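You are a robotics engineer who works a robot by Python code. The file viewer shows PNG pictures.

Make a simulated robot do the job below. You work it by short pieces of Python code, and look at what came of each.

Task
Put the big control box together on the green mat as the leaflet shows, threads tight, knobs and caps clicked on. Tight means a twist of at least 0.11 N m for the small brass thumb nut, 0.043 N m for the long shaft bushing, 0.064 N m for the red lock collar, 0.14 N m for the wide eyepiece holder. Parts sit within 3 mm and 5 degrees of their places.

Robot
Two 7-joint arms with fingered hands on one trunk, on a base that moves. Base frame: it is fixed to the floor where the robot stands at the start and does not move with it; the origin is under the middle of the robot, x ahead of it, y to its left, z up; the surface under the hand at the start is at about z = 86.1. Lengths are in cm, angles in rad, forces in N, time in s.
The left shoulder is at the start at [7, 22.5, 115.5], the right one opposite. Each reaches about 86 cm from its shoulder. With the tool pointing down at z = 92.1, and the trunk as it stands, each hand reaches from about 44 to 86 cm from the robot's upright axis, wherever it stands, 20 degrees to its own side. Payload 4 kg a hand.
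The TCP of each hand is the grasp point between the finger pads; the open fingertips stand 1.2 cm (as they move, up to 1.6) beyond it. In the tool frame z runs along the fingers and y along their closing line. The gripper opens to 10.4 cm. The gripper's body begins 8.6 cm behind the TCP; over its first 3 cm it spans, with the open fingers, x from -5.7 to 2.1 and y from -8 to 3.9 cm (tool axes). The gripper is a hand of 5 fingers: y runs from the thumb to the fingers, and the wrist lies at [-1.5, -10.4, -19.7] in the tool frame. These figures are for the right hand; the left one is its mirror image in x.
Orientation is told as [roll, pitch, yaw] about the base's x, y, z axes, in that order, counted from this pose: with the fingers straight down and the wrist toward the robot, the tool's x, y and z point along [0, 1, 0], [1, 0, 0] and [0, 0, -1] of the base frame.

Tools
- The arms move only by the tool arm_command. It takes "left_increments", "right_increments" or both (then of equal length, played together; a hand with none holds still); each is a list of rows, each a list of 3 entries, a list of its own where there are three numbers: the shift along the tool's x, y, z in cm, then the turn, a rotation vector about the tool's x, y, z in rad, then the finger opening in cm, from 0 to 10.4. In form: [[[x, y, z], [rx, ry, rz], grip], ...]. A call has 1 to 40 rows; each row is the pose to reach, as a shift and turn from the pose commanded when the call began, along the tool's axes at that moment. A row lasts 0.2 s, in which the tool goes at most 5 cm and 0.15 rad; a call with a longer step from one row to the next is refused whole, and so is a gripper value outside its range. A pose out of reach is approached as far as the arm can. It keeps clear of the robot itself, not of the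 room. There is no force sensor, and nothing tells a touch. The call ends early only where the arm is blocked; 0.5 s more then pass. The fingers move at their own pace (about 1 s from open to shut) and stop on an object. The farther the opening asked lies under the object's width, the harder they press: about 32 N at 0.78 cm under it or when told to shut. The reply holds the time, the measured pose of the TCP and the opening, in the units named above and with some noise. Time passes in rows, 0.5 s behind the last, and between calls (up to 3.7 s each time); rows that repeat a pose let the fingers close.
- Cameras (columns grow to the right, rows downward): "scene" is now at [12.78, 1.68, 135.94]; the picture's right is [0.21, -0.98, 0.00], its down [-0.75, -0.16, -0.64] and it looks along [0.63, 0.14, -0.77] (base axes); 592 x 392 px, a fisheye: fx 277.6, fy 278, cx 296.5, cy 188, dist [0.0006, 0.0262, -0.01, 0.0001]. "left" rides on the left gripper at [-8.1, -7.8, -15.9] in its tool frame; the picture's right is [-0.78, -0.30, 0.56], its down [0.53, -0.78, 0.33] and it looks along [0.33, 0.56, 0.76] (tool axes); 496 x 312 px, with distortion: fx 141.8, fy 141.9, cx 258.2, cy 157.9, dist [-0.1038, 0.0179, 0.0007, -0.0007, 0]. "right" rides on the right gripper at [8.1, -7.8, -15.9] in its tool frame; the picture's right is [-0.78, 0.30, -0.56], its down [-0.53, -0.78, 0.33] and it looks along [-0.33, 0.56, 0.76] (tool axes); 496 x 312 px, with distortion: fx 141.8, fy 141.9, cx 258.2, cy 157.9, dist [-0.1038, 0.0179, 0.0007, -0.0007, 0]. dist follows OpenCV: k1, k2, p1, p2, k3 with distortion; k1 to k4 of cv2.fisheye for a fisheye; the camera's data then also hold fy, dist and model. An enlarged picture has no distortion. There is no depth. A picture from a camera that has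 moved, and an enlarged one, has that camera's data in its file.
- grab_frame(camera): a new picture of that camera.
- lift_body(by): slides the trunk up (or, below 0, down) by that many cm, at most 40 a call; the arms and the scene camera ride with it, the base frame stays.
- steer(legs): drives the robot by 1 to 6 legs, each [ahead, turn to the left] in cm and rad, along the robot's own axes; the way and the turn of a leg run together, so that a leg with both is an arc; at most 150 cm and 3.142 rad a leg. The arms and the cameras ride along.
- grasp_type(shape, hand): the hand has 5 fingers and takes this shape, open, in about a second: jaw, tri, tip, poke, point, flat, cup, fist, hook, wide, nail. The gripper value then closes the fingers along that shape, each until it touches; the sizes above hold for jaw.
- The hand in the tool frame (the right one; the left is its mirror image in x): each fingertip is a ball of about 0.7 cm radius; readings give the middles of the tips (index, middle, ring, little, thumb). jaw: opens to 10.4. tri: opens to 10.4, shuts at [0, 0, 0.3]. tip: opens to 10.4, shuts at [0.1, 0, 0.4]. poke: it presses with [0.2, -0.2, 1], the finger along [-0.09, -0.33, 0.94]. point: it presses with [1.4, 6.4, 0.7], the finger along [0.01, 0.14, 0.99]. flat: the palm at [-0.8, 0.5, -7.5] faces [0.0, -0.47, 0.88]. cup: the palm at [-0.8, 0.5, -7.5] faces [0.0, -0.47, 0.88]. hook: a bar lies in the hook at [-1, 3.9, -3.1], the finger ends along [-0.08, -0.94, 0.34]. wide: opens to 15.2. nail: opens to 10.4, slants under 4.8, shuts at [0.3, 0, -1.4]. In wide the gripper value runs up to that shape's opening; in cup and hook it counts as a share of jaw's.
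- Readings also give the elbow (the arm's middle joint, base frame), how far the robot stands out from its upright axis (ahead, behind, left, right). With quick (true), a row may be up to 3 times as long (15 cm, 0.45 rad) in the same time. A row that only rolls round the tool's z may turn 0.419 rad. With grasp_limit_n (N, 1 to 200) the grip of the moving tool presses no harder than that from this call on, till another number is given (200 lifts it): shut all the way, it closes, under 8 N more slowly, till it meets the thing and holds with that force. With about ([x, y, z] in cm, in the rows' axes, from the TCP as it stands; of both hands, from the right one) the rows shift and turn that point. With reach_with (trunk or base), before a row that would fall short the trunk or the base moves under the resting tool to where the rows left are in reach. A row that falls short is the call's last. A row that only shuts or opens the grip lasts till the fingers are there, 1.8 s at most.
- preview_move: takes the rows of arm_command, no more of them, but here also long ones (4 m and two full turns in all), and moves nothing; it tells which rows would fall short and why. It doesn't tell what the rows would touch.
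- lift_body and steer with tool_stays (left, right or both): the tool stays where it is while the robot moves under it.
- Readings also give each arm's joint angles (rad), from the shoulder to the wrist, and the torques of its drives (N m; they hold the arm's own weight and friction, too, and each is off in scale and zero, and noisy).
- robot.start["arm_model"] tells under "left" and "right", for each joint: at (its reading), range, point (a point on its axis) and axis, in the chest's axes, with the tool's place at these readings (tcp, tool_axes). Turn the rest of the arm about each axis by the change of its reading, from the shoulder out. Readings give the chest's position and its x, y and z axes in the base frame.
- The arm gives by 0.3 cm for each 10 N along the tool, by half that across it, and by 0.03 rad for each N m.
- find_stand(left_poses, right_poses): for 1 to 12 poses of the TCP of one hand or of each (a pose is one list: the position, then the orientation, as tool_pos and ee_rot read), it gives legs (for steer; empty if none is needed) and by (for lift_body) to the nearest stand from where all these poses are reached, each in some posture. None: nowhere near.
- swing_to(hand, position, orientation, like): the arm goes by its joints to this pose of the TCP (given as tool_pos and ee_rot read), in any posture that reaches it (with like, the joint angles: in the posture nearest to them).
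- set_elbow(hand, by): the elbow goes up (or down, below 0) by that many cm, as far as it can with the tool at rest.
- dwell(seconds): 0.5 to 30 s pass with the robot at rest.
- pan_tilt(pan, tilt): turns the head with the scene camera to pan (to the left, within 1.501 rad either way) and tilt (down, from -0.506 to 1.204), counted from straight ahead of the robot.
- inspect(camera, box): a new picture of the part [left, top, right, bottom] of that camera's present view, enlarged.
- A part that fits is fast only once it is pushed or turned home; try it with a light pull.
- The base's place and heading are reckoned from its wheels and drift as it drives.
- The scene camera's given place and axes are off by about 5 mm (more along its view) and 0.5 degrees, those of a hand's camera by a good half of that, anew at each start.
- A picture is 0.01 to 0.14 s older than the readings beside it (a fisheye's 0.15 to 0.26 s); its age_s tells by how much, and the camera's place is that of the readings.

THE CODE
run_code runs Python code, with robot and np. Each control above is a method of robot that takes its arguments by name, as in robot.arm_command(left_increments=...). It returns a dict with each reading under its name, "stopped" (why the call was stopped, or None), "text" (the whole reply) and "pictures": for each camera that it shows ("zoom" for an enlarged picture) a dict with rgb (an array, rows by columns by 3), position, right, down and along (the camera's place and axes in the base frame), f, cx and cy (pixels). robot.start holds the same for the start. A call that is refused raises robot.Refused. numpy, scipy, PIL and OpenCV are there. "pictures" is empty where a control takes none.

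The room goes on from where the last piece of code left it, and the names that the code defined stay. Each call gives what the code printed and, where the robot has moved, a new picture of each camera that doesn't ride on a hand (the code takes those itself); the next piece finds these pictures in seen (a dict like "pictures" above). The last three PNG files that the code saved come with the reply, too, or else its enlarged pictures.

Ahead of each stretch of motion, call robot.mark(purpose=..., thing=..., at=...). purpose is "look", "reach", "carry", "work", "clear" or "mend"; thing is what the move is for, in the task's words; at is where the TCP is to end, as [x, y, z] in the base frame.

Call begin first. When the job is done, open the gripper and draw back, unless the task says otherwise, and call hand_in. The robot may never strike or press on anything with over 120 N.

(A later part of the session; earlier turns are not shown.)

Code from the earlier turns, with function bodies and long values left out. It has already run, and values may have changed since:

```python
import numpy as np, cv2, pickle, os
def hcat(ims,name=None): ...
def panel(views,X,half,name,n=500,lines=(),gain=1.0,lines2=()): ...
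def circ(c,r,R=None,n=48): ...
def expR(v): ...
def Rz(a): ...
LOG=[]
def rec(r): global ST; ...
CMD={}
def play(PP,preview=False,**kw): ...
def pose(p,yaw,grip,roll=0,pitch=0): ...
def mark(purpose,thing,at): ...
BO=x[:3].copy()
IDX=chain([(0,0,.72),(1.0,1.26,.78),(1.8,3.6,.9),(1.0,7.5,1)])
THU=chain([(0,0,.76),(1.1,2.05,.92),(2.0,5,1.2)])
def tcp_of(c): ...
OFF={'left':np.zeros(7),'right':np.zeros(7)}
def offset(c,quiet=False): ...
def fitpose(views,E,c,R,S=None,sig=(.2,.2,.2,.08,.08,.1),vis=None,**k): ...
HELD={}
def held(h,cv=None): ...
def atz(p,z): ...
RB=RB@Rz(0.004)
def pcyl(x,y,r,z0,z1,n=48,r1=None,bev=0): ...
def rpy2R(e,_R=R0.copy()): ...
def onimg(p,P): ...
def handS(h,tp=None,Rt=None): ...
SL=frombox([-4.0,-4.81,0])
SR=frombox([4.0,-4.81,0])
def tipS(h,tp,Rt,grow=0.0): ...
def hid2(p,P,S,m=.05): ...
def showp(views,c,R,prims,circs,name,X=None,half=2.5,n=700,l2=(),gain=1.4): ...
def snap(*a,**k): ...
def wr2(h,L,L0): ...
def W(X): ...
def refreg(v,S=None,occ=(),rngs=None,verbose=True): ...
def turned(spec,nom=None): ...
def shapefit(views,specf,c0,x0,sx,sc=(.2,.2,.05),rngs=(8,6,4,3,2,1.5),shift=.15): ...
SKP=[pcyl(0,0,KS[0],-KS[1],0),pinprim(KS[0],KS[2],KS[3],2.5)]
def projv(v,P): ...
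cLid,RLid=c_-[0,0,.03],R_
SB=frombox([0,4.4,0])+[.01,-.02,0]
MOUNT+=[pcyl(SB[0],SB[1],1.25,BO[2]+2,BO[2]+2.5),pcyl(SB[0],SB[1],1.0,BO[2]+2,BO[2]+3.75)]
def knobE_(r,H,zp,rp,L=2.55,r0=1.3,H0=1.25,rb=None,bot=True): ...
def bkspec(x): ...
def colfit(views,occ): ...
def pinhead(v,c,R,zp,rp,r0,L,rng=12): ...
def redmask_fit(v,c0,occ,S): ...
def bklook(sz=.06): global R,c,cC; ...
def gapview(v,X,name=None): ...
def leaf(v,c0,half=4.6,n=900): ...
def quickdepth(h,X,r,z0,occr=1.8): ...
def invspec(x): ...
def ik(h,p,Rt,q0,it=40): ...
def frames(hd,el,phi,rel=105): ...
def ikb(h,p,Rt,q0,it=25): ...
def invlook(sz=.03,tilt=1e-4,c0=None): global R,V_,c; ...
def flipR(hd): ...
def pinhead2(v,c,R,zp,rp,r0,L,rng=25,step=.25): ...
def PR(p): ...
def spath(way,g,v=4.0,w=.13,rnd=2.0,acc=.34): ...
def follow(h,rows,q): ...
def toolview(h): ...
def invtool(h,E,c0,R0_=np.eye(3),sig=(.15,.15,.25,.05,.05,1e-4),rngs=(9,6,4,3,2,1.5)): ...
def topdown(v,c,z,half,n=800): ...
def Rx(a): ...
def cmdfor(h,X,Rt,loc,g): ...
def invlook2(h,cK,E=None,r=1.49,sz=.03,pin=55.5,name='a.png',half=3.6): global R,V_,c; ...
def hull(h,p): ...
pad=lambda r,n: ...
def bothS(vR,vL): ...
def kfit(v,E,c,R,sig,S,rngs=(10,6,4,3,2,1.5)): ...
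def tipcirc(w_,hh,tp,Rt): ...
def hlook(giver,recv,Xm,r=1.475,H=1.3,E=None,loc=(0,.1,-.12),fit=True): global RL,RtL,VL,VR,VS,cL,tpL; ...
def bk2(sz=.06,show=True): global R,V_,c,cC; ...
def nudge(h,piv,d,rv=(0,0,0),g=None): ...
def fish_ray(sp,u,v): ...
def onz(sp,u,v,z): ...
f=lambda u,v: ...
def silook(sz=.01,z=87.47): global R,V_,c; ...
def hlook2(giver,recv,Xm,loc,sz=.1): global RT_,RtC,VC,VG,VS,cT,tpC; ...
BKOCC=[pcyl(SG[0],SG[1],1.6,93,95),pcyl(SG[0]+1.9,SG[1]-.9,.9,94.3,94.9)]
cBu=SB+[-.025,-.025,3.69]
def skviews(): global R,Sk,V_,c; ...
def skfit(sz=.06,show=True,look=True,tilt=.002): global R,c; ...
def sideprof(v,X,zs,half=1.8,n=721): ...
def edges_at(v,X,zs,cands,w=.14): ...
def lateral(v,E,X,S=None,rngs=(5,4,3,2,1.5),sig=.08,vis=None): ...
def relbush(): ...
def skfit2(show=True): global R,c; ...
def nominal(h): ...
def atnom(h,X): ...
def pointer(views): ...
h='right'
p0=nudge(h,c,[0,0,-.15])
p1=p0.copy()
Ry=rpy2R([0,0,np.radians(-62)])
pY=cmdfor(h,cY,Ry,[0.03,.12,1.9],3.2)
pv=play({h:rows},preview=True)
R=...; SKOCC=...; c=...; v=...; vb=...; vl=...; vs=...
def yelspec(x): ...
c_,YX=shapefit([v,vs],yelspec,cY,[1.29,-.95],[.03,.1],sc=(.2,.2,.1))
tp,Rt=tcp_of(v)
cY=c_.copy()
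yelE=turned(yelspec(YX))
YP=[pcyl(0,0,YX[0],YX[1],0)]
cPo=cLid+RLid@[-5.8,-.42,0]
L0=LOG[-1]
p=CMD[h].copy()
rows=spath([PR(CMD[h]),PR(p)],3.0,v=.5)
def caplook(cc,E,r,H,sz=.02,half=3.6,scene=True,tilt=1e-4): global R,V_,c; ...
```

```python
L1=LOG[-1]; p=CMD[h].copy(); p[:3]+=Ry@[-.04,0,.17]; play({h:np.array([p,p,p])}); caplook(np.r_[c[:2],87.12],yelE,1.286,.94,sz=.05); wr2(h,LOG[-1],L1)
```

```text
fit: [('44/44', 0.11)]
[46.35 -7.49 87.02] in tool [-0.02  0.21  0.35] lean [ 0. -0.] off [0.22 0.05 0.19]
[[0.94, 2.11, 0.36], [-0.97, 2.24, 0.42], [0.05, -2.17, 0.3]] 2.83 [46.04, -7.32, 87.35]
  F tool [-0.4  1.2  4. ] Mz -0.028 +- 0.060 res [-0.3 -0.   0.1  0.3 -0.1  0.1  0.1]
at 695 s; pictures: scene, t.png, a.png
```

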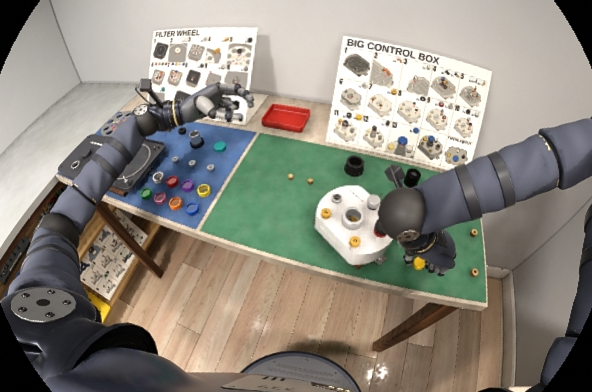

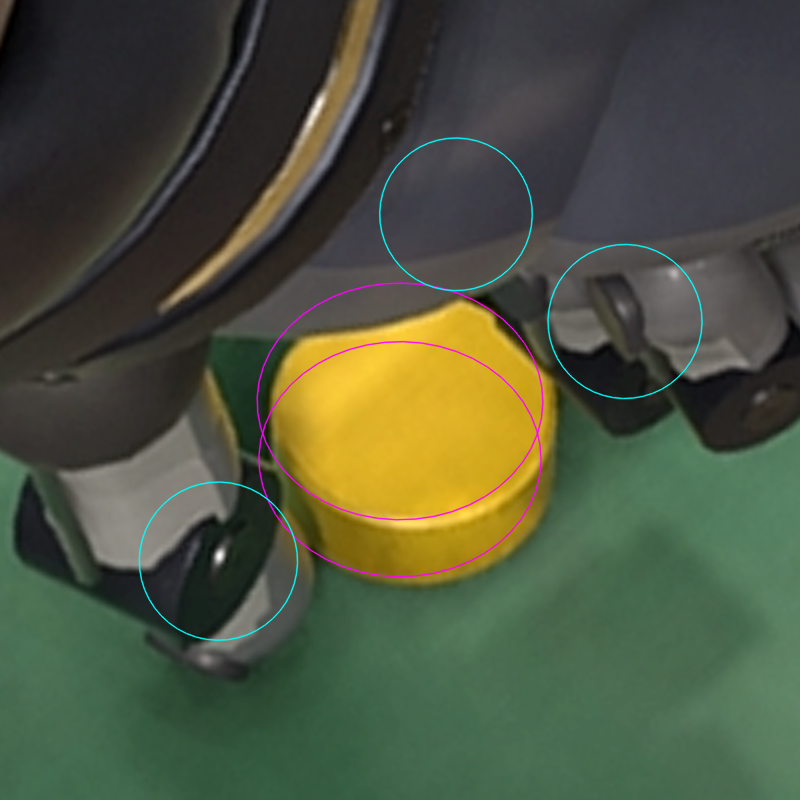

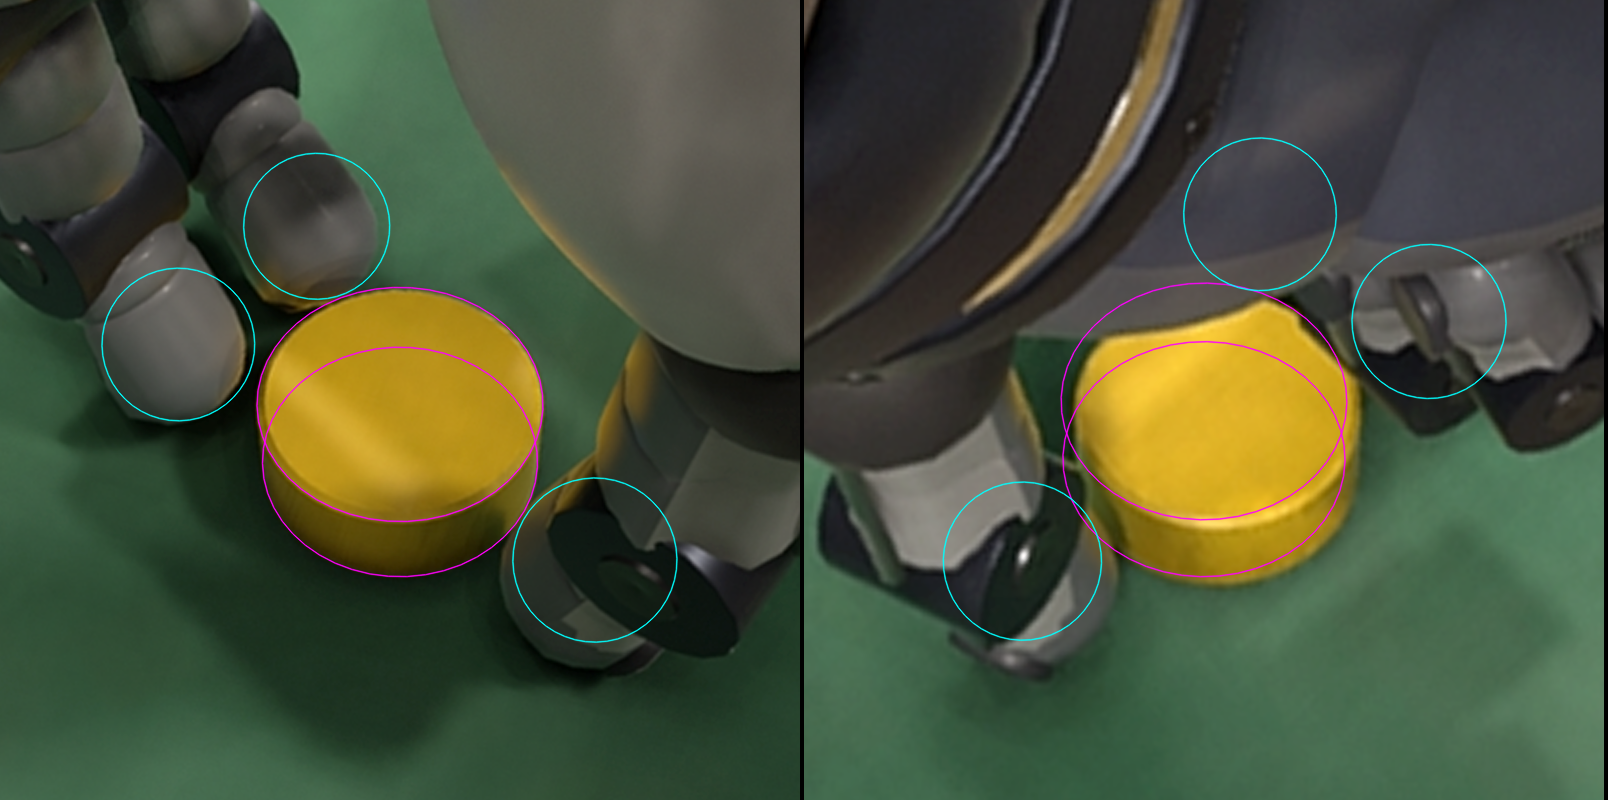

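```python
p=CMD[h].copy(); p[2]+=.10
play({h:np.array([p]+[np.r_[p[:6],g] for g in (2.6,2.25,1.9,1.9)])},grasp_limit_n=3)
caplook(np.r_[c[:2],87.07],yelE,1.286,.94,sz=.05); wr2(h,LOG[-1],L1)
```

```text
fit: [('31/34', 0.09)]
[46.3  -7.65 86.95] in tool [0.03 0.22 0.32] lean [ 0. -0.] off [ 0.12 -0.13 -0.01]
[[0.9, 1.89, 0.43], [-0.95, 1.85, 0.47], [-0.05, -1.81, 0.25]] 2.35 [46.02, -7.31, 87.3]
  F tool [0.  1.3 2.4] Mz 0.008 +- 0.060 res [ 0.3  1.1  0.   0.6 -0.2 -0.1  0.1]
at 697 s; pictures: scene, t.png, a.png
```

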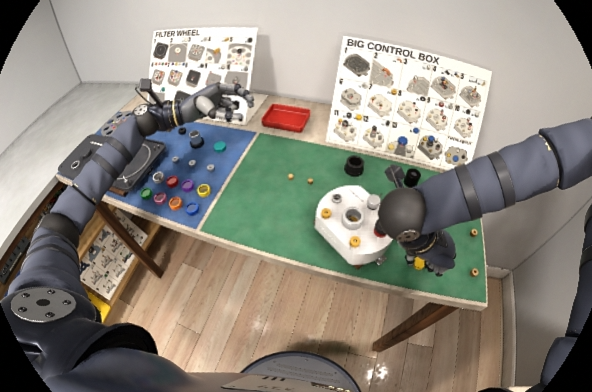

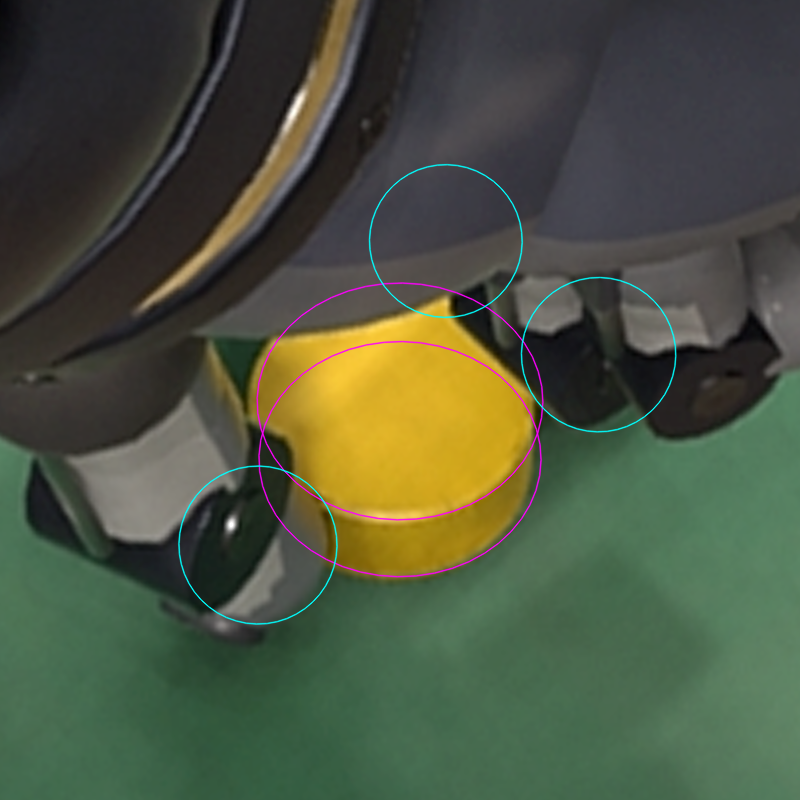

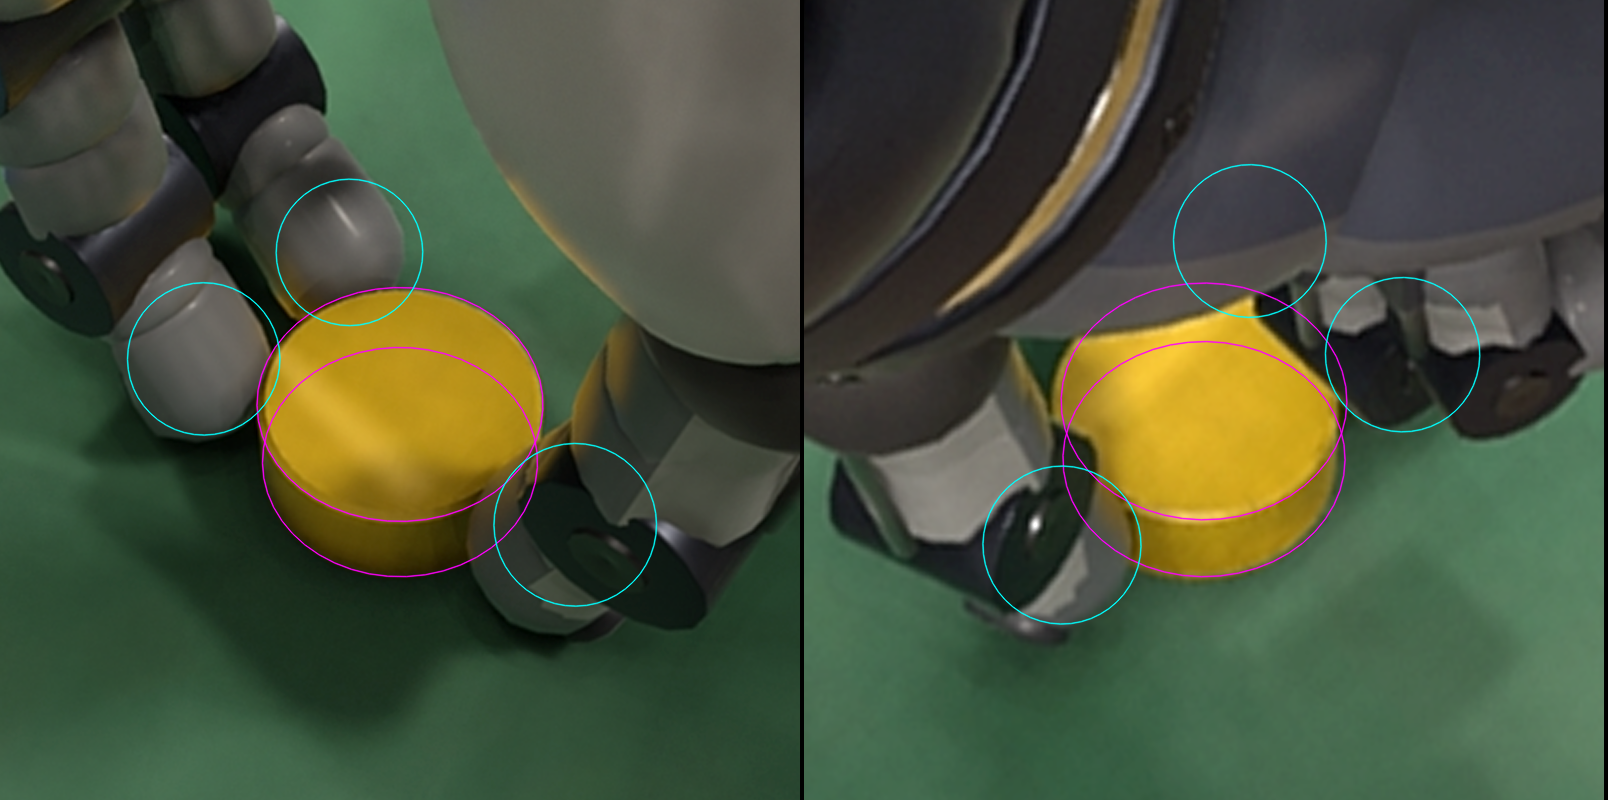

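```python
p=CMD[h].copy(); mark('carry','yellow cap',atz(p,p[2]+.75)[:3])
play({h:np.array([atz(p,p[2]+d) for d in (.07,.14,.22,.35,.55,.75,.75,.75)])})
caplook(np.r_[c[:2],87.7],yelE,1.286,.94,sz=.2,tilt=.03)
```

```text
fit: [('24/24', 0.07)]
[46.28 -7.47 87.76] in tool [0.05 0.21 0.26] lean [-0.5  2.1] off [ 0.09  0.02 -0.  ]
[[0.82, 1.87, 0.42], [-0.87, 1.87, 0.25], [0.06, -1.78, 0.28]] 2.27 [45.95, -7.33, 88.11]
at 699 s; pictures: scene, t.png, a.png
```

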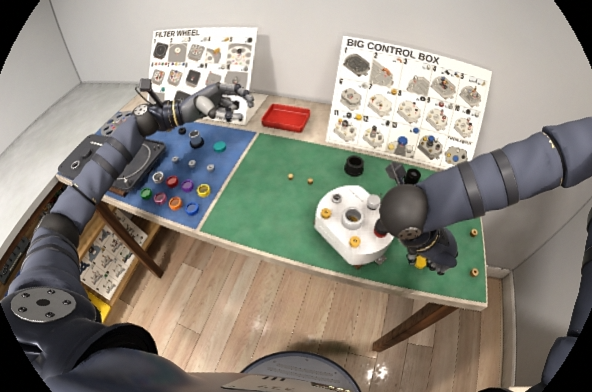

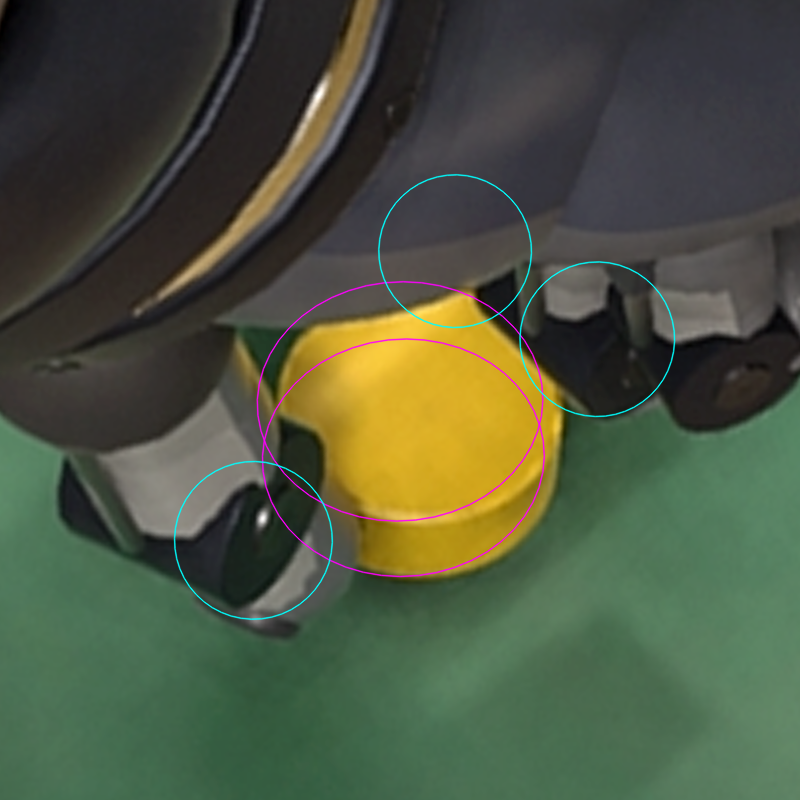

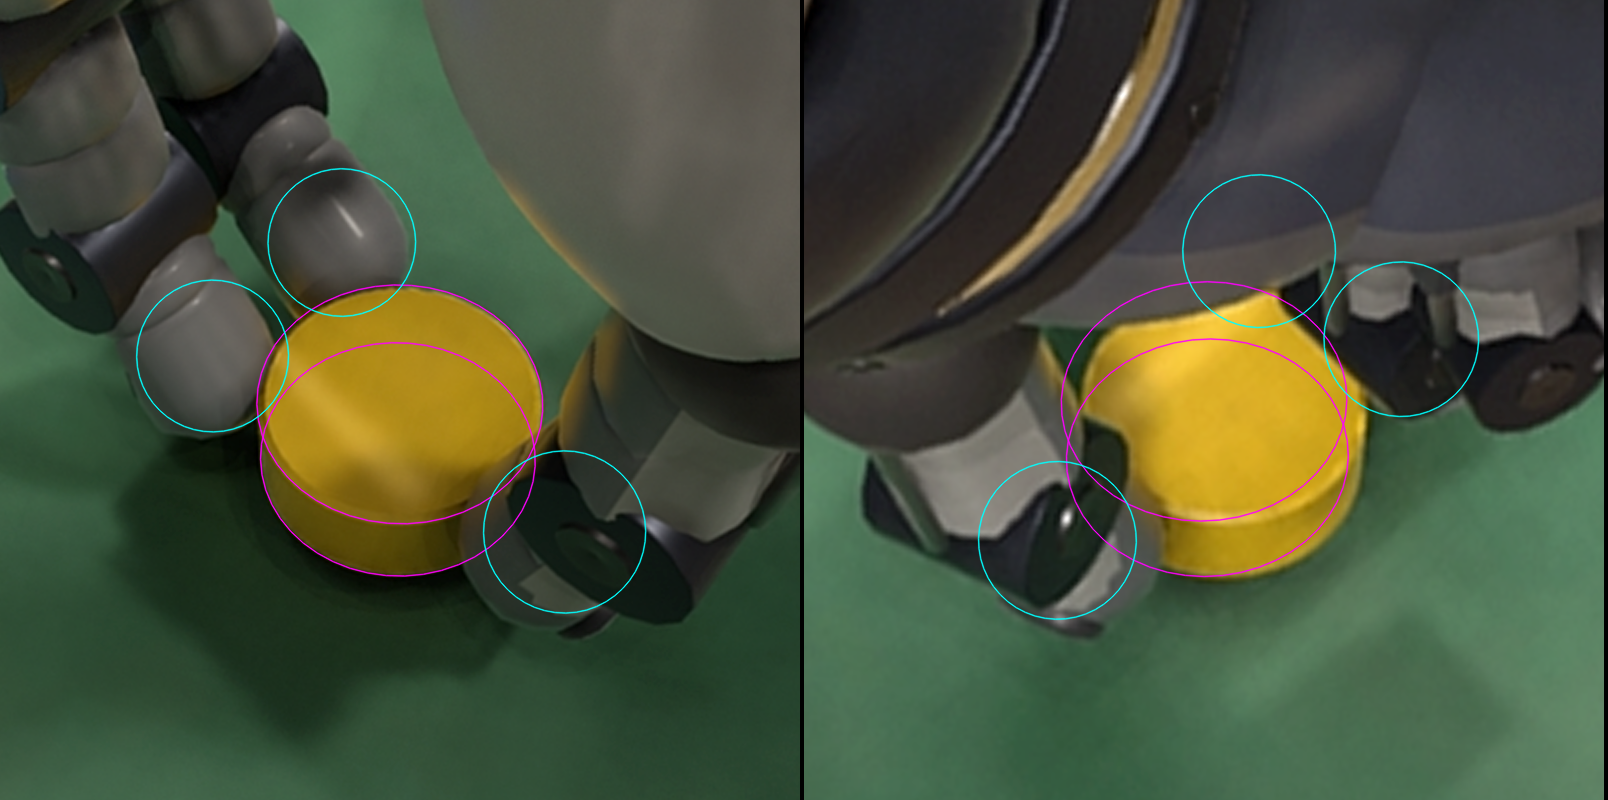

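```python
HELD[h]=(np.array([.04,.21,.29]),np.diag([1.,-1,-1])); OFF[h][:3]=[.1,-.1,0]
Rp=rpy2R([0,0,np.radians(-62)]); pP=cmdfor(h,cPo+[0,0,.94+.55],Rp,HELD[h][0],1.9)
rows=spath([PR(CMD[h]),PR(atz(CMD[h],91)),(np.array([52,-3,97.6]),Rp),(np.array([54.5,6,97.8]),Rp),PR(atz(pP,97.3)),PR(pP)],1.9,v=2.0,rnd=2.5,acc=.2)
print(len(rows),[(p[:3].round(1).tolist()) for p in rows[3::2]]); pv=play({h:rows},preview=True); print(pv[:60])
if pv.startswith('every'):
    mark('carry','yellow cap',pP[:3]); play({h:np.vstack([rows,pP,pP])}); L0=LOG[-1]
MOUNT+= BKOCC+SKOCC
def views3(prims,other='left'):
    global V_,c,R,Sk
    v=snap(h,BO+[1.5,-1.5,2],11,1.2,add=False); S=handS(h,*tcp_of(v)); c,R=held(h,v); occ=[(P*1.1)@R.T+c for P in prims]; v=refreg(v,S,occ,verbose=False); offset(v,quiet=True)
    V_=[v,refreg(snap('scene',BO+[0,0,2],12,1.2,add=False),S,occ,verbose=False)]
    if other: V_.append(refreg(snap(other,BO+[0,0,2],12,1.2,add=False),np.vstack([S,handS(other)]),occ,verbose=False))
    c,R=held(h,v); Sk=tipS(h,*tcp_of(v),.12)
views3(YP); print((c-cPo).round(2),ST['right_fingertips'],ST['right_finger_gap'])
LP=[circ(cPo,1.1),circ(cPo-[0,0,.8],1.1)]
showp(V_,c,R,YP,[(0,1.286)],'a.png',cPo+[0,0,.3],2.8,n=650,gain=1.1,l2=LP)
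```

```text
21 [[46.8, -6.8, 91.6], [49.1, -5.1, 94.3], [51.4, -3.2, 96.8], [52.8, -0.0, 97.7], [53.9, 3.8, 97.7], [53.5, 7.4, 97.7], [51.3, 10.8, 97.5], [49.8, 13.1, 96.6], [49.5, 13.6, 95.1]]
every row is in reach
right fingertips at the last pose, as 
[-0.03  0.03  1.52] [[0.9, 1.85, 0.36], [-0.9, 1.91, 0.44], [-2.43, -0.6, -6.0], [-3.55, -0.71, -6.61], [-0.01, -1.71, 0.29]] 2.21
at 703 s; pictures: scene, a.png
```

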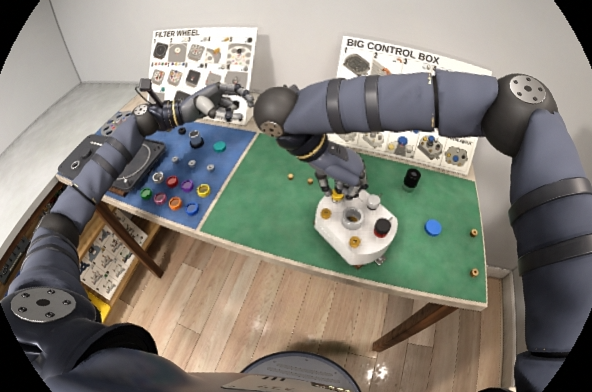

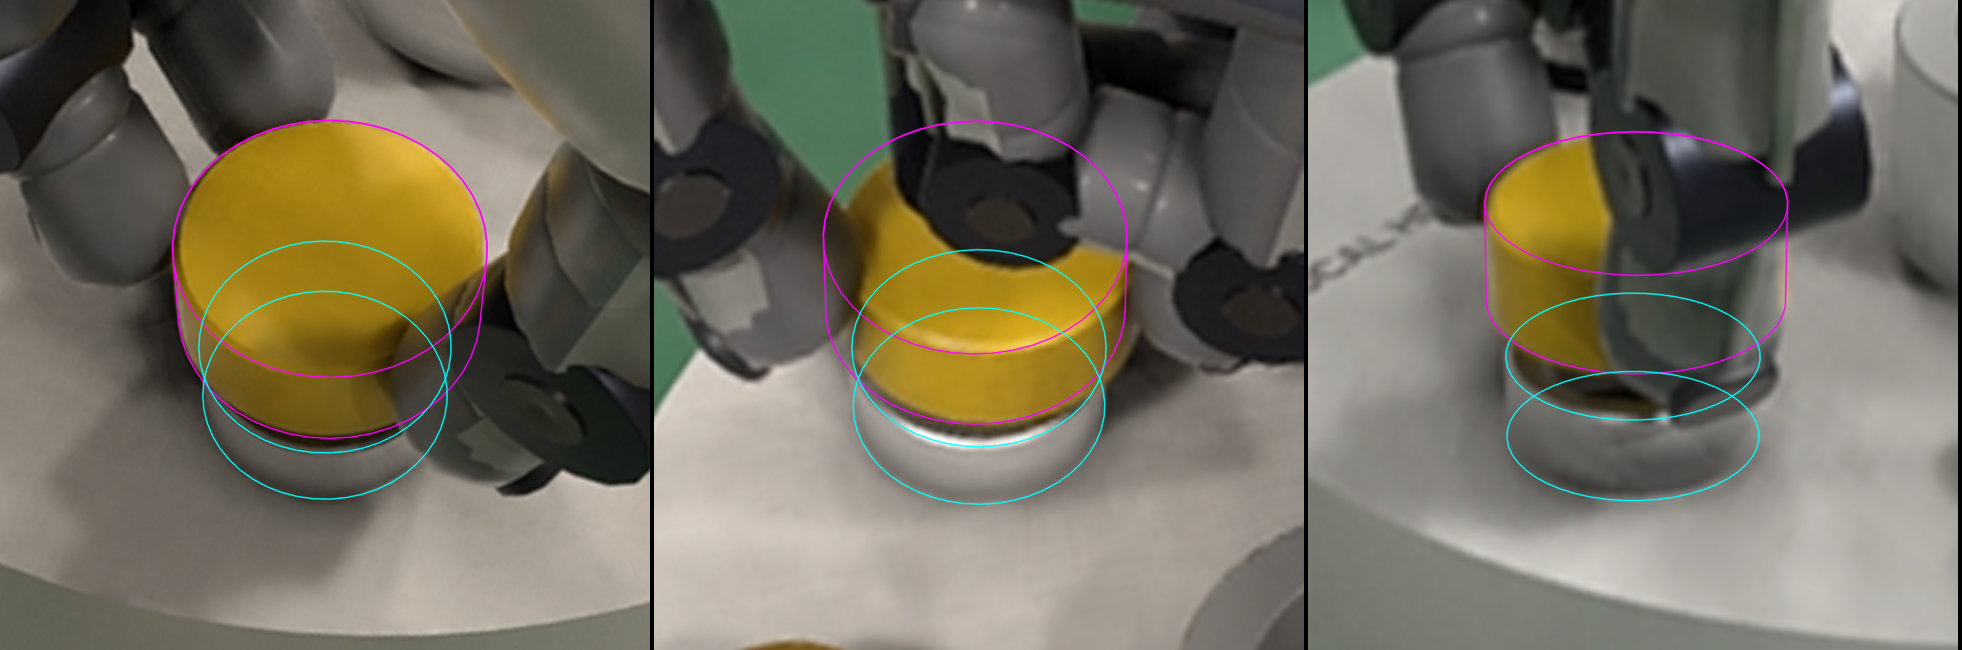

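```python
def capfit(E,prims,X,r,H,sz=.08,tilt=.01,look=True,show=True,l2=(),half=2.6,other='left',use=None):
    global c,R
    if look: views3(prims,other)
    S2=handS(h,*tcp_of(V_[0])); vis=lambda p,P:onimg(p,P)&(~hid2(p,P,Sk) if p['cam']==h else ~hid2(p,P,S2[:len(IDX)+len(THU)])&~hid2(p,P,Sk))
    c,R=held(h,V_[0]); pr=c-X; c,R=fitpose(V_ if use is None else [V_[i] for i in use],E,c,R,None,(.08,.08,sz,tilt,tilt,1e-4),vis,rngs=(6,4,3,2,1.5)); tp,Rt=tcp_of(V_[0])
    print('pred',pr.round(2),'top',(c-X).round(3),'bottom',(c-H*R[:,2]-X).round(3),'lean',np.degrees(R[:2,2]).round(1),'in tool',(Rt.T@(c-tp)).round(2),'off',OFF[h][:3].round(2))
    if show: showp(V_,c,R,prims,[(0,r)],'a.png',X+[0,0,.3],half,n=650,gain=1.1,l2=l2)
def ymask(v):
    w=dict(v); a=v['rgb'].astype(np.float32); m=np.clip(((a[...,0]+a[...,1])/2-a[...,2])/((a[...,0]+a[...,1])/2+8)/.7,0,1)*(a[...,0]>a[...,1]*.95); w['rgb']=np.repeat((m*255).astype(np.uint8)[...,None],3,2); return w
capfit(yelE,YP,cPo,1.286,.94,look=False,l2=LP)
V0=list(V_); V_=[ymask(w_) for w_ in V0]; capfit(yelE,YP,cPo,1.286,.94,look=False,show=False); showp(V_,c,R,YP,[(0,1.286)],'b.png',cPo+[0,0,.3],2.6,n=650,gain=1.,l2=LP); V_=V0
```

```text
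fit: [('27/29', 0.32), ('19/32', 0.51), ('12/19', 0.57)]
pred [-0.03  0.03  1.52] top [-0.05  -0.072  1.405] bottom [-0.046 -0.082  0.465] lean [-0.2  0.6] in tool [-0.02  0.29  0.41] off [ 0.06 -0.07  0.03]
  fit: [('27/29', 0.32), ('19/32', 0.51), ('12/19', 0.57)]
pred [-0.03  0.03  1.52] top [-0.05  -0.072  1.405] bottom [-0.046 -0.082  0.465] lean [-0.2  0.6] in tool [-0.02  0.29  0.41] off [ 0.06 -0.07  0.03]
at 703 s; pictures: a.png, b.png
```

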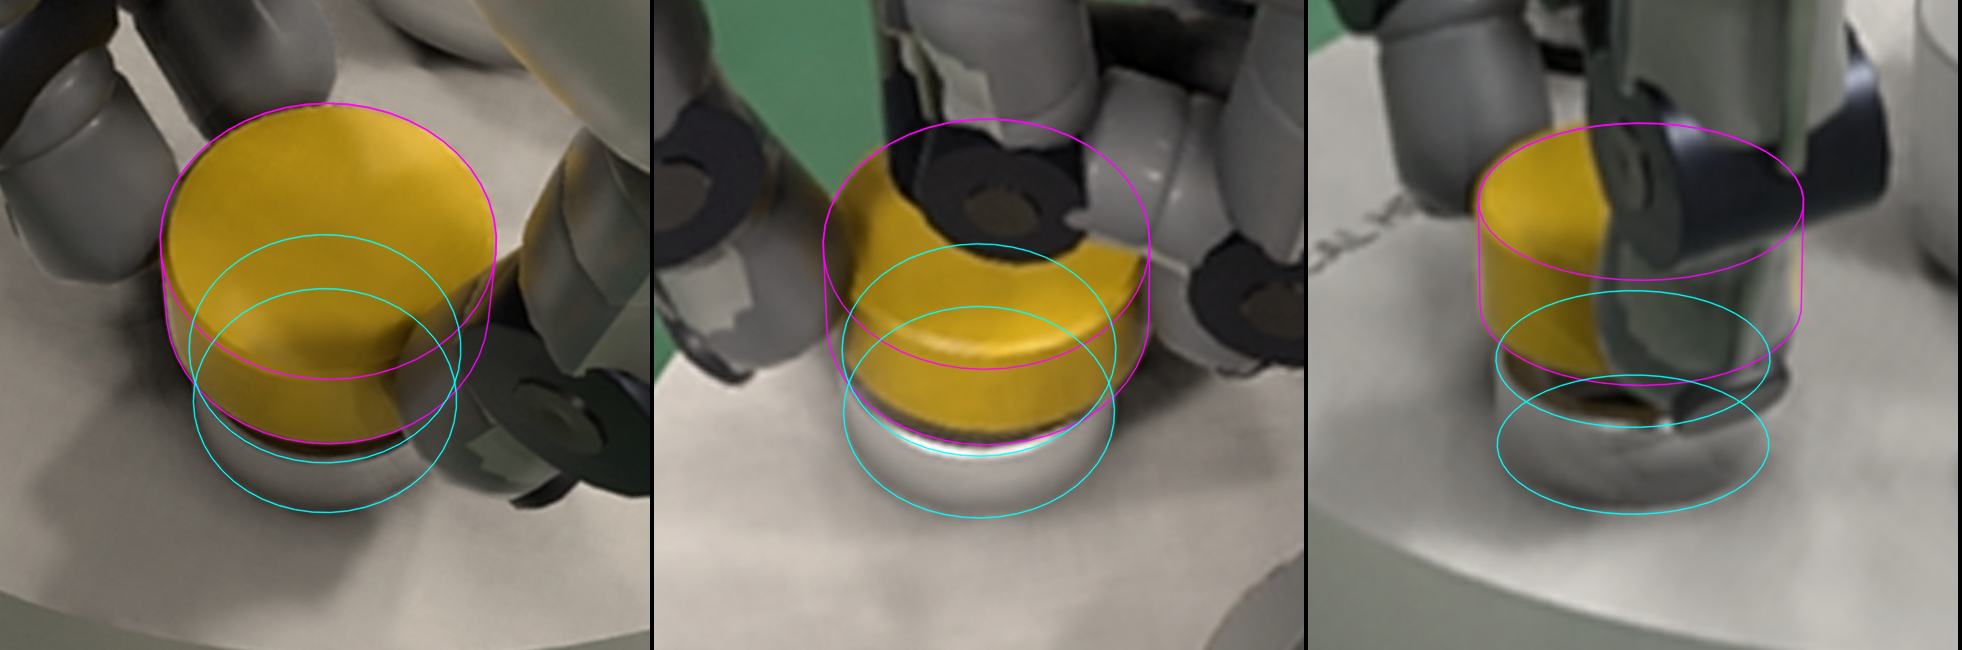

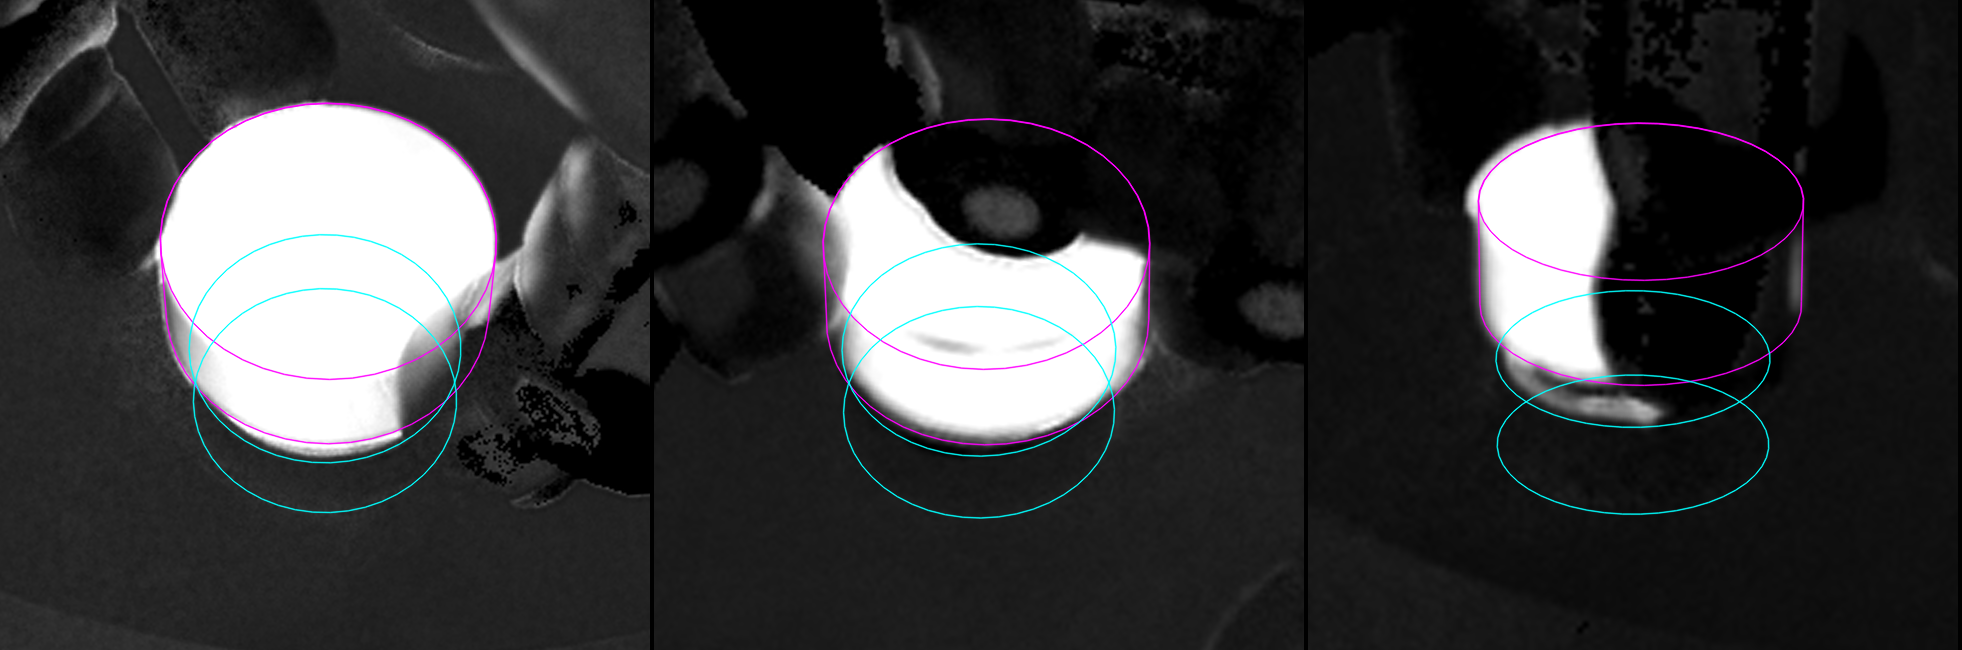

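```python
p=nudge(h,c,[.025,.01,-.36]); play({h:np.vstack([spath([PR(CMD[h]),PR(p)],p[6],v=.15),p,p,p])}); L0=LOG[-1]
def colfit(views,chan,r,H,c0,R0_,S,sig=(.08,.08,.08,.02,.02),thr=25,its=4,verbose=True):
    """fit a short cylinder to a colour outline; uses only points where the colour ends sharply"""
    c_=c0.copy(); R_=R0_.copy(); x=np.zeros(5); M=[cv2.GaussianBlur(chan(v['rgb'].astype(np.float32)),(0,0),.8) for v in views]
    def pts(v,c_,R_):
        a=np.arctan2(*((v['position']-c_)@R_)[1::-1]); d=np.hypot(*((v['position']-c_)@R_)[:2]); b=np.arccos(r/d); out=[]; nr=[]
        for z,A in ((-.02,np.linspace(a+b,a+2*np.pi-b,40)),(-H,np.linspace(a-b,a+b,36))):
            out.append(np.c_[r*np.cos(A),r*np.sin(A),0*A+z])
        for s in(-1,1): out.append(np.c_[np.full(8,r*np.cos(a+s*b)),np.full(8,r*np.sin(a+s*b)),np.linspace(-H+.1,-.1,8)])
        return np.vstack(out)
    for it in range(its):
        J=[];E=[];cnt=[]
        for v,m in zip(views,M):
            Pl=pts(v,c_,R_); P=Pl@R_.T+c_; uv=projv(v,P); uc=projv(v,(c_-H/2*R_[:,2])[None])[0]; sc=np.linalg.norm(projv(v,(c_+v['right']*.1)[None])[0]-projv(v,c_[None])[0])/.1
            T=np.cross([0,0,1.],Pl); T[76:]=[0,0,1]; t=projv(v,(Pl+.01*T)@R_.T+c_)-uv; n=np.c_[t[:,1],-t[:,0]]; n/=np.linalg.norm(n,axis=1)[:,None]; n*=np.sign(((uv-uc)*n).sum(1))[:,None]
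            s=np.linspace(-1,1,41)*(.16,.12,.08,.06)[min(it,3)]*sc; Q=(uv[:,None]+s[None,:,None]*n[:,None]).astype(np.float32); I=cv2.remap(m,Q[...,0],Q[...,1],cv2.INTER_LINEAR)
            g=-np.gradient(I,axis=1); k=g.argmax(1); ok=(k>2)&(k<38)&(I[:,:5].mean(1)-I[:,-5:].mean(1)>thr)&(I[:,-5:].mean(1)<.55*I[:,:5].mean(1))&~hid2(v,P,S); cnt.append(int(ok.sum()))
            D=np.stack([((projv(v,P+.01*e)-uv)*n).sum(1)/.01 for e in np.eye(3)]+[((projv(v,c_+(P-c_)@expR(.01*e).T)-uv)*n).sum(1)/.01 for e in np.eye(3)[:2]],1)
            J.append(D[ok]/sc); E.append(s[k][ok]/sc)
        J=np.vstack(J); E=np.concatenate(E); w=np.ones(len(E))
        for _ in range(5):
            dx=np.linalg.lstsq(np.vstack([J*w[:,None]/.04,np.diag(1/np.array(sig))]),np.r_[E*w/.04,-x/np.array(sig)],rcond=None)[0]; w=1/np.sqrt(1+((E-J@dx)/.02)**2)
        x+=dx; c_=c_+dx[:3]; R_=expR(np.r_[dx[3:],0])@R_
    if verbose: print('  colour fit',cnt,'rms %.3f'%np.sqrt(np.mean((E-J@dx)**2)))
    return c_,R_
yel=lambda a:(a[...,0]+a[...,1])/2-a[...,2]
def capfit2(chan,prims,X,r,H,l2=(),half=2.6,other='left',look=True,sig=(.08,.08,.08,.02,.02),thr=25):
    global c,R
    if look: views3(prims,other)
    c,R=held(h,V_[0]); pr=c-X; c,R=colfit(V_,chan,r,H,c,R,Sk,sig,thr); tp,Rt=tcp_of(V_[0])
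    print('pred',pr.round(2),'top',(c-X).round(3),'bottom',(c-H*R[:,2]-X).round(3),'lean',np.degrees(R[:2,2]).round(1),'in tool',(Rt.T@(c-tp)).round(2),'off',OFF[h][:3].round(2))
    showp(V_,c,R,prims,[(0,r)],'a.png',X+[0,0,.3],half,n=650,gain=1.1,l2=l2)
capfit2(yel,YP,cPo,1.286,.94,l2=LP)
```

```text
colour fit [45, 33, 27] rms 0.017
pred [-0.    0.02  1.13] top [ 0.003 -0.026  1.095] bottom [-0.009 -0.034  0.156] lean [0.7 0.5] in tool [0.02 0.25 0.32] off [ 0.07 -0.09 -0.  ]
at 705 s; pictures: scene, a.png
```

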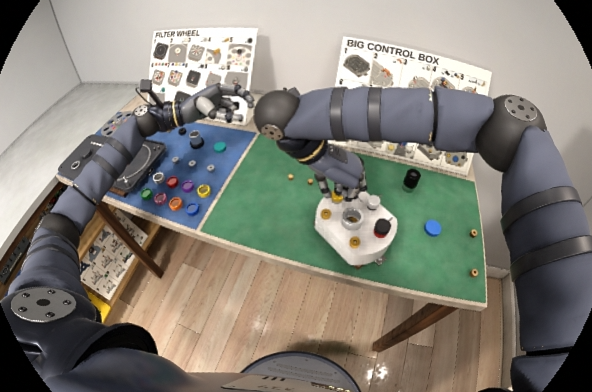

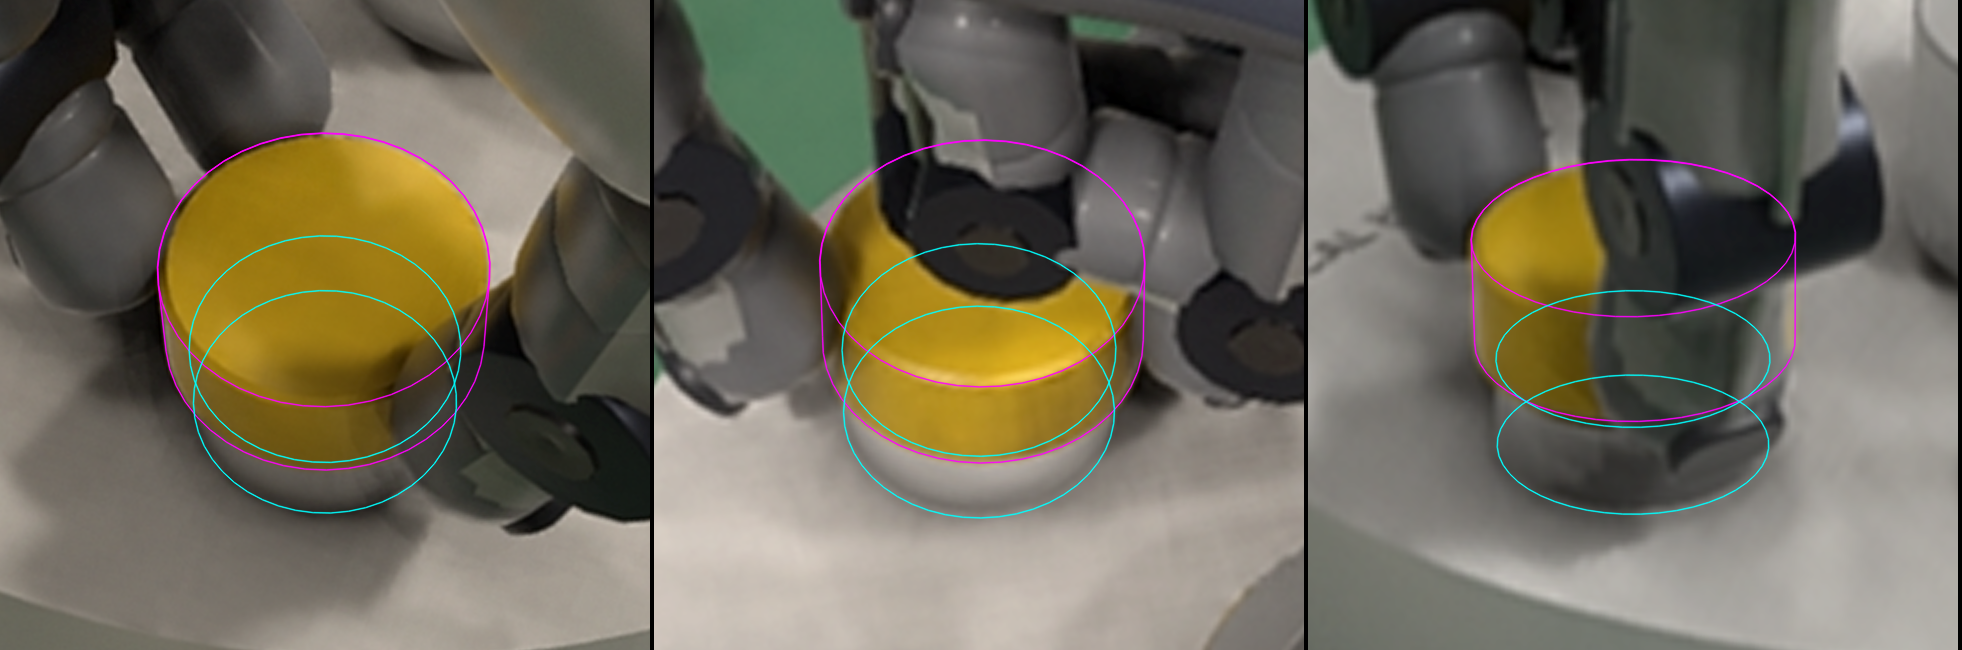

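```python
p1=nudge(h,c,[.005,.025,-.08]); p=nudge(h,c,[.005,.03,-.42])
play({h:np.array([p1]+[p1+(p-p1)*k for k in (.25,.5,.75,1,1,1)])}); capfit2(yel,YP,cPo,1.286,.94,l2=LP,sig=(.1,.1,.2,.04,.04)); wr2(h,LOG[-1],L0); print(ST['right_fingertips'],ST['right_finger_gap'])
```

```text
colour fit [43, 32, 25] rms 0.020
pred [-0.04  0.01  0.65] top [-0.01  -0.018  0.616] bottom [ 0.004  0.012 -0.324] lean [-0.9 -1.8] in tool [0.05 0.25 0.33] off [ 0.03 -0.13 -0.06]
  F tool [-0.5  0.5 -0.9] Mz -0.011 +- 0.063 res [-0.3 -1.4 -0.3  0.2 -0.3  0.2  0.2]
[[0.9, 1.85, 0.36], [-0.9, 1.91, 0.44], [-2.43, -0.6, -6.0], [-3.55, -0.71, -6.61], [0.04, -1.69, 0.25]] 2.21
at 706 s; pictures: scene, a.png
```

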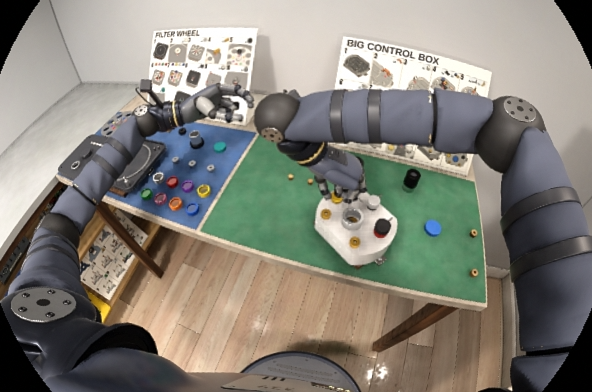

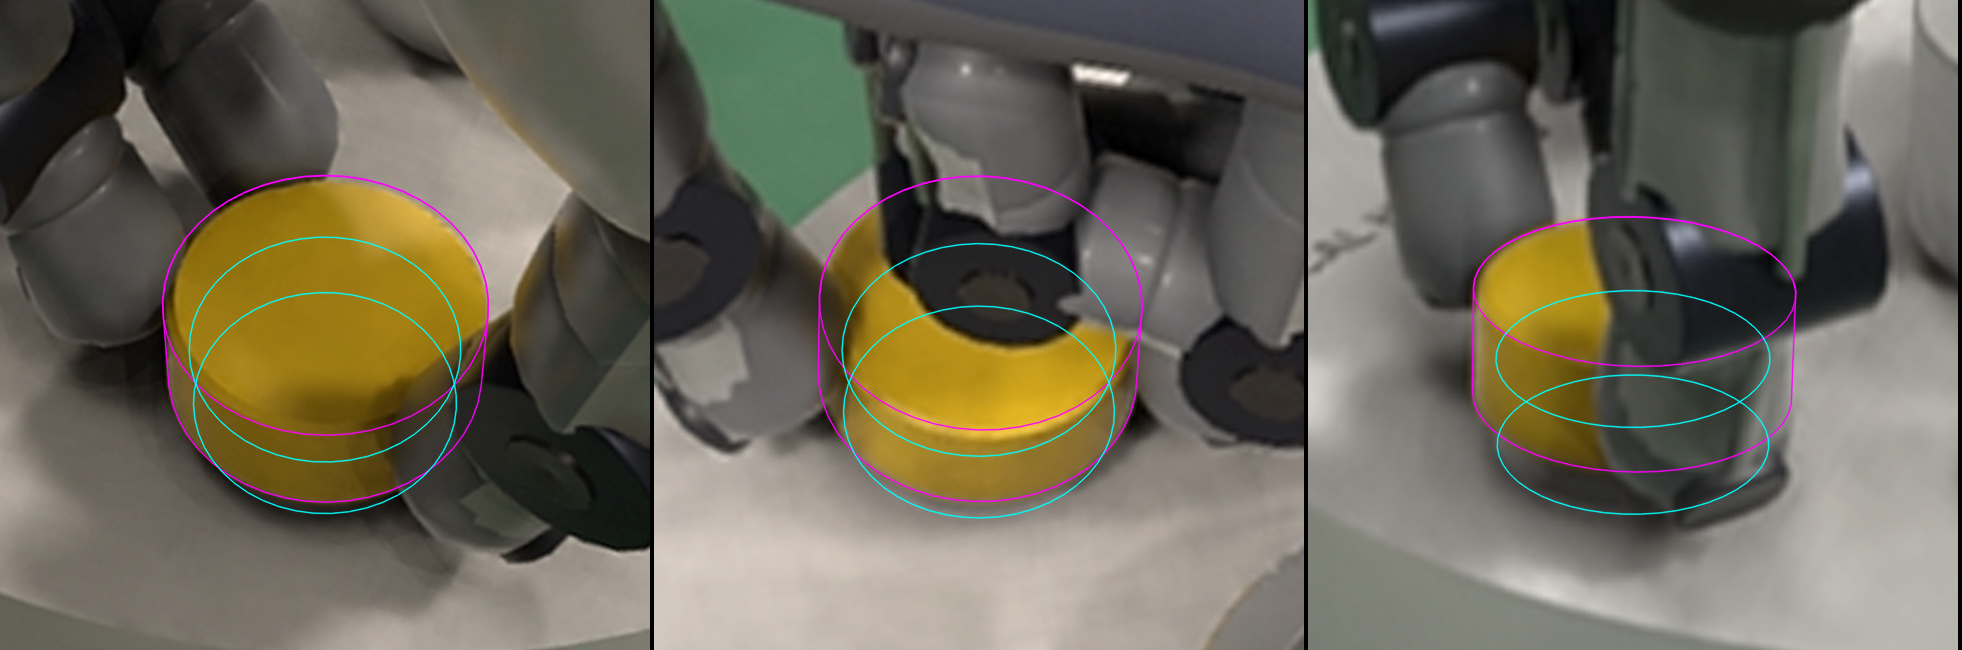

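```python
L1=LOG[-1]; p1=nudge(h,c,[.01,0,-.15]); p=nudge(h,c,[.015,0,-.32],g=1.55); p2=p1.copy(); p2[6]=1.55; mark('work','yellow cap',p[:3])
play({h:np.array([(CMD[h]+p1)/2,p1,p2,p2,(p2+p)/2,p,p,p])},grasp_limit_n=10); capfit2(yel,YP,cPo,1.286,.94,l2=LP,sig=(.1,.1,.2,.04,.04)); wr2(h,LOG[-1],L1); print(ST['right_fingertips'],ST['right_finger_gap'])
```

```text
colour fit [26, 40, 31] rms 0.019
pred [-0.   -0.11  0.67] top [-0.014  0.024  0.308] bottom [-0.02   0.02  -0.632] lean [0.3 0.2] in tool [0.09 0.09 0.65] off [ 0.05 -0.25  0.28]
  F tool [ 1.  -1.2  7.2] Mz 0.018 +- 0.064 res [ 0.4  1.5  0.3  0.3  0.2 -0.4 -0.1]
[[0.8, 1.12, 0.29], [-0.88, 1.37, 0.25], [-2.54, -0.43, -6.52], [-3.67, -0.61, -6.99], [0.15, -0.2, -0.11]] 1.38
at 709 s; pictures: scene, a.png
```

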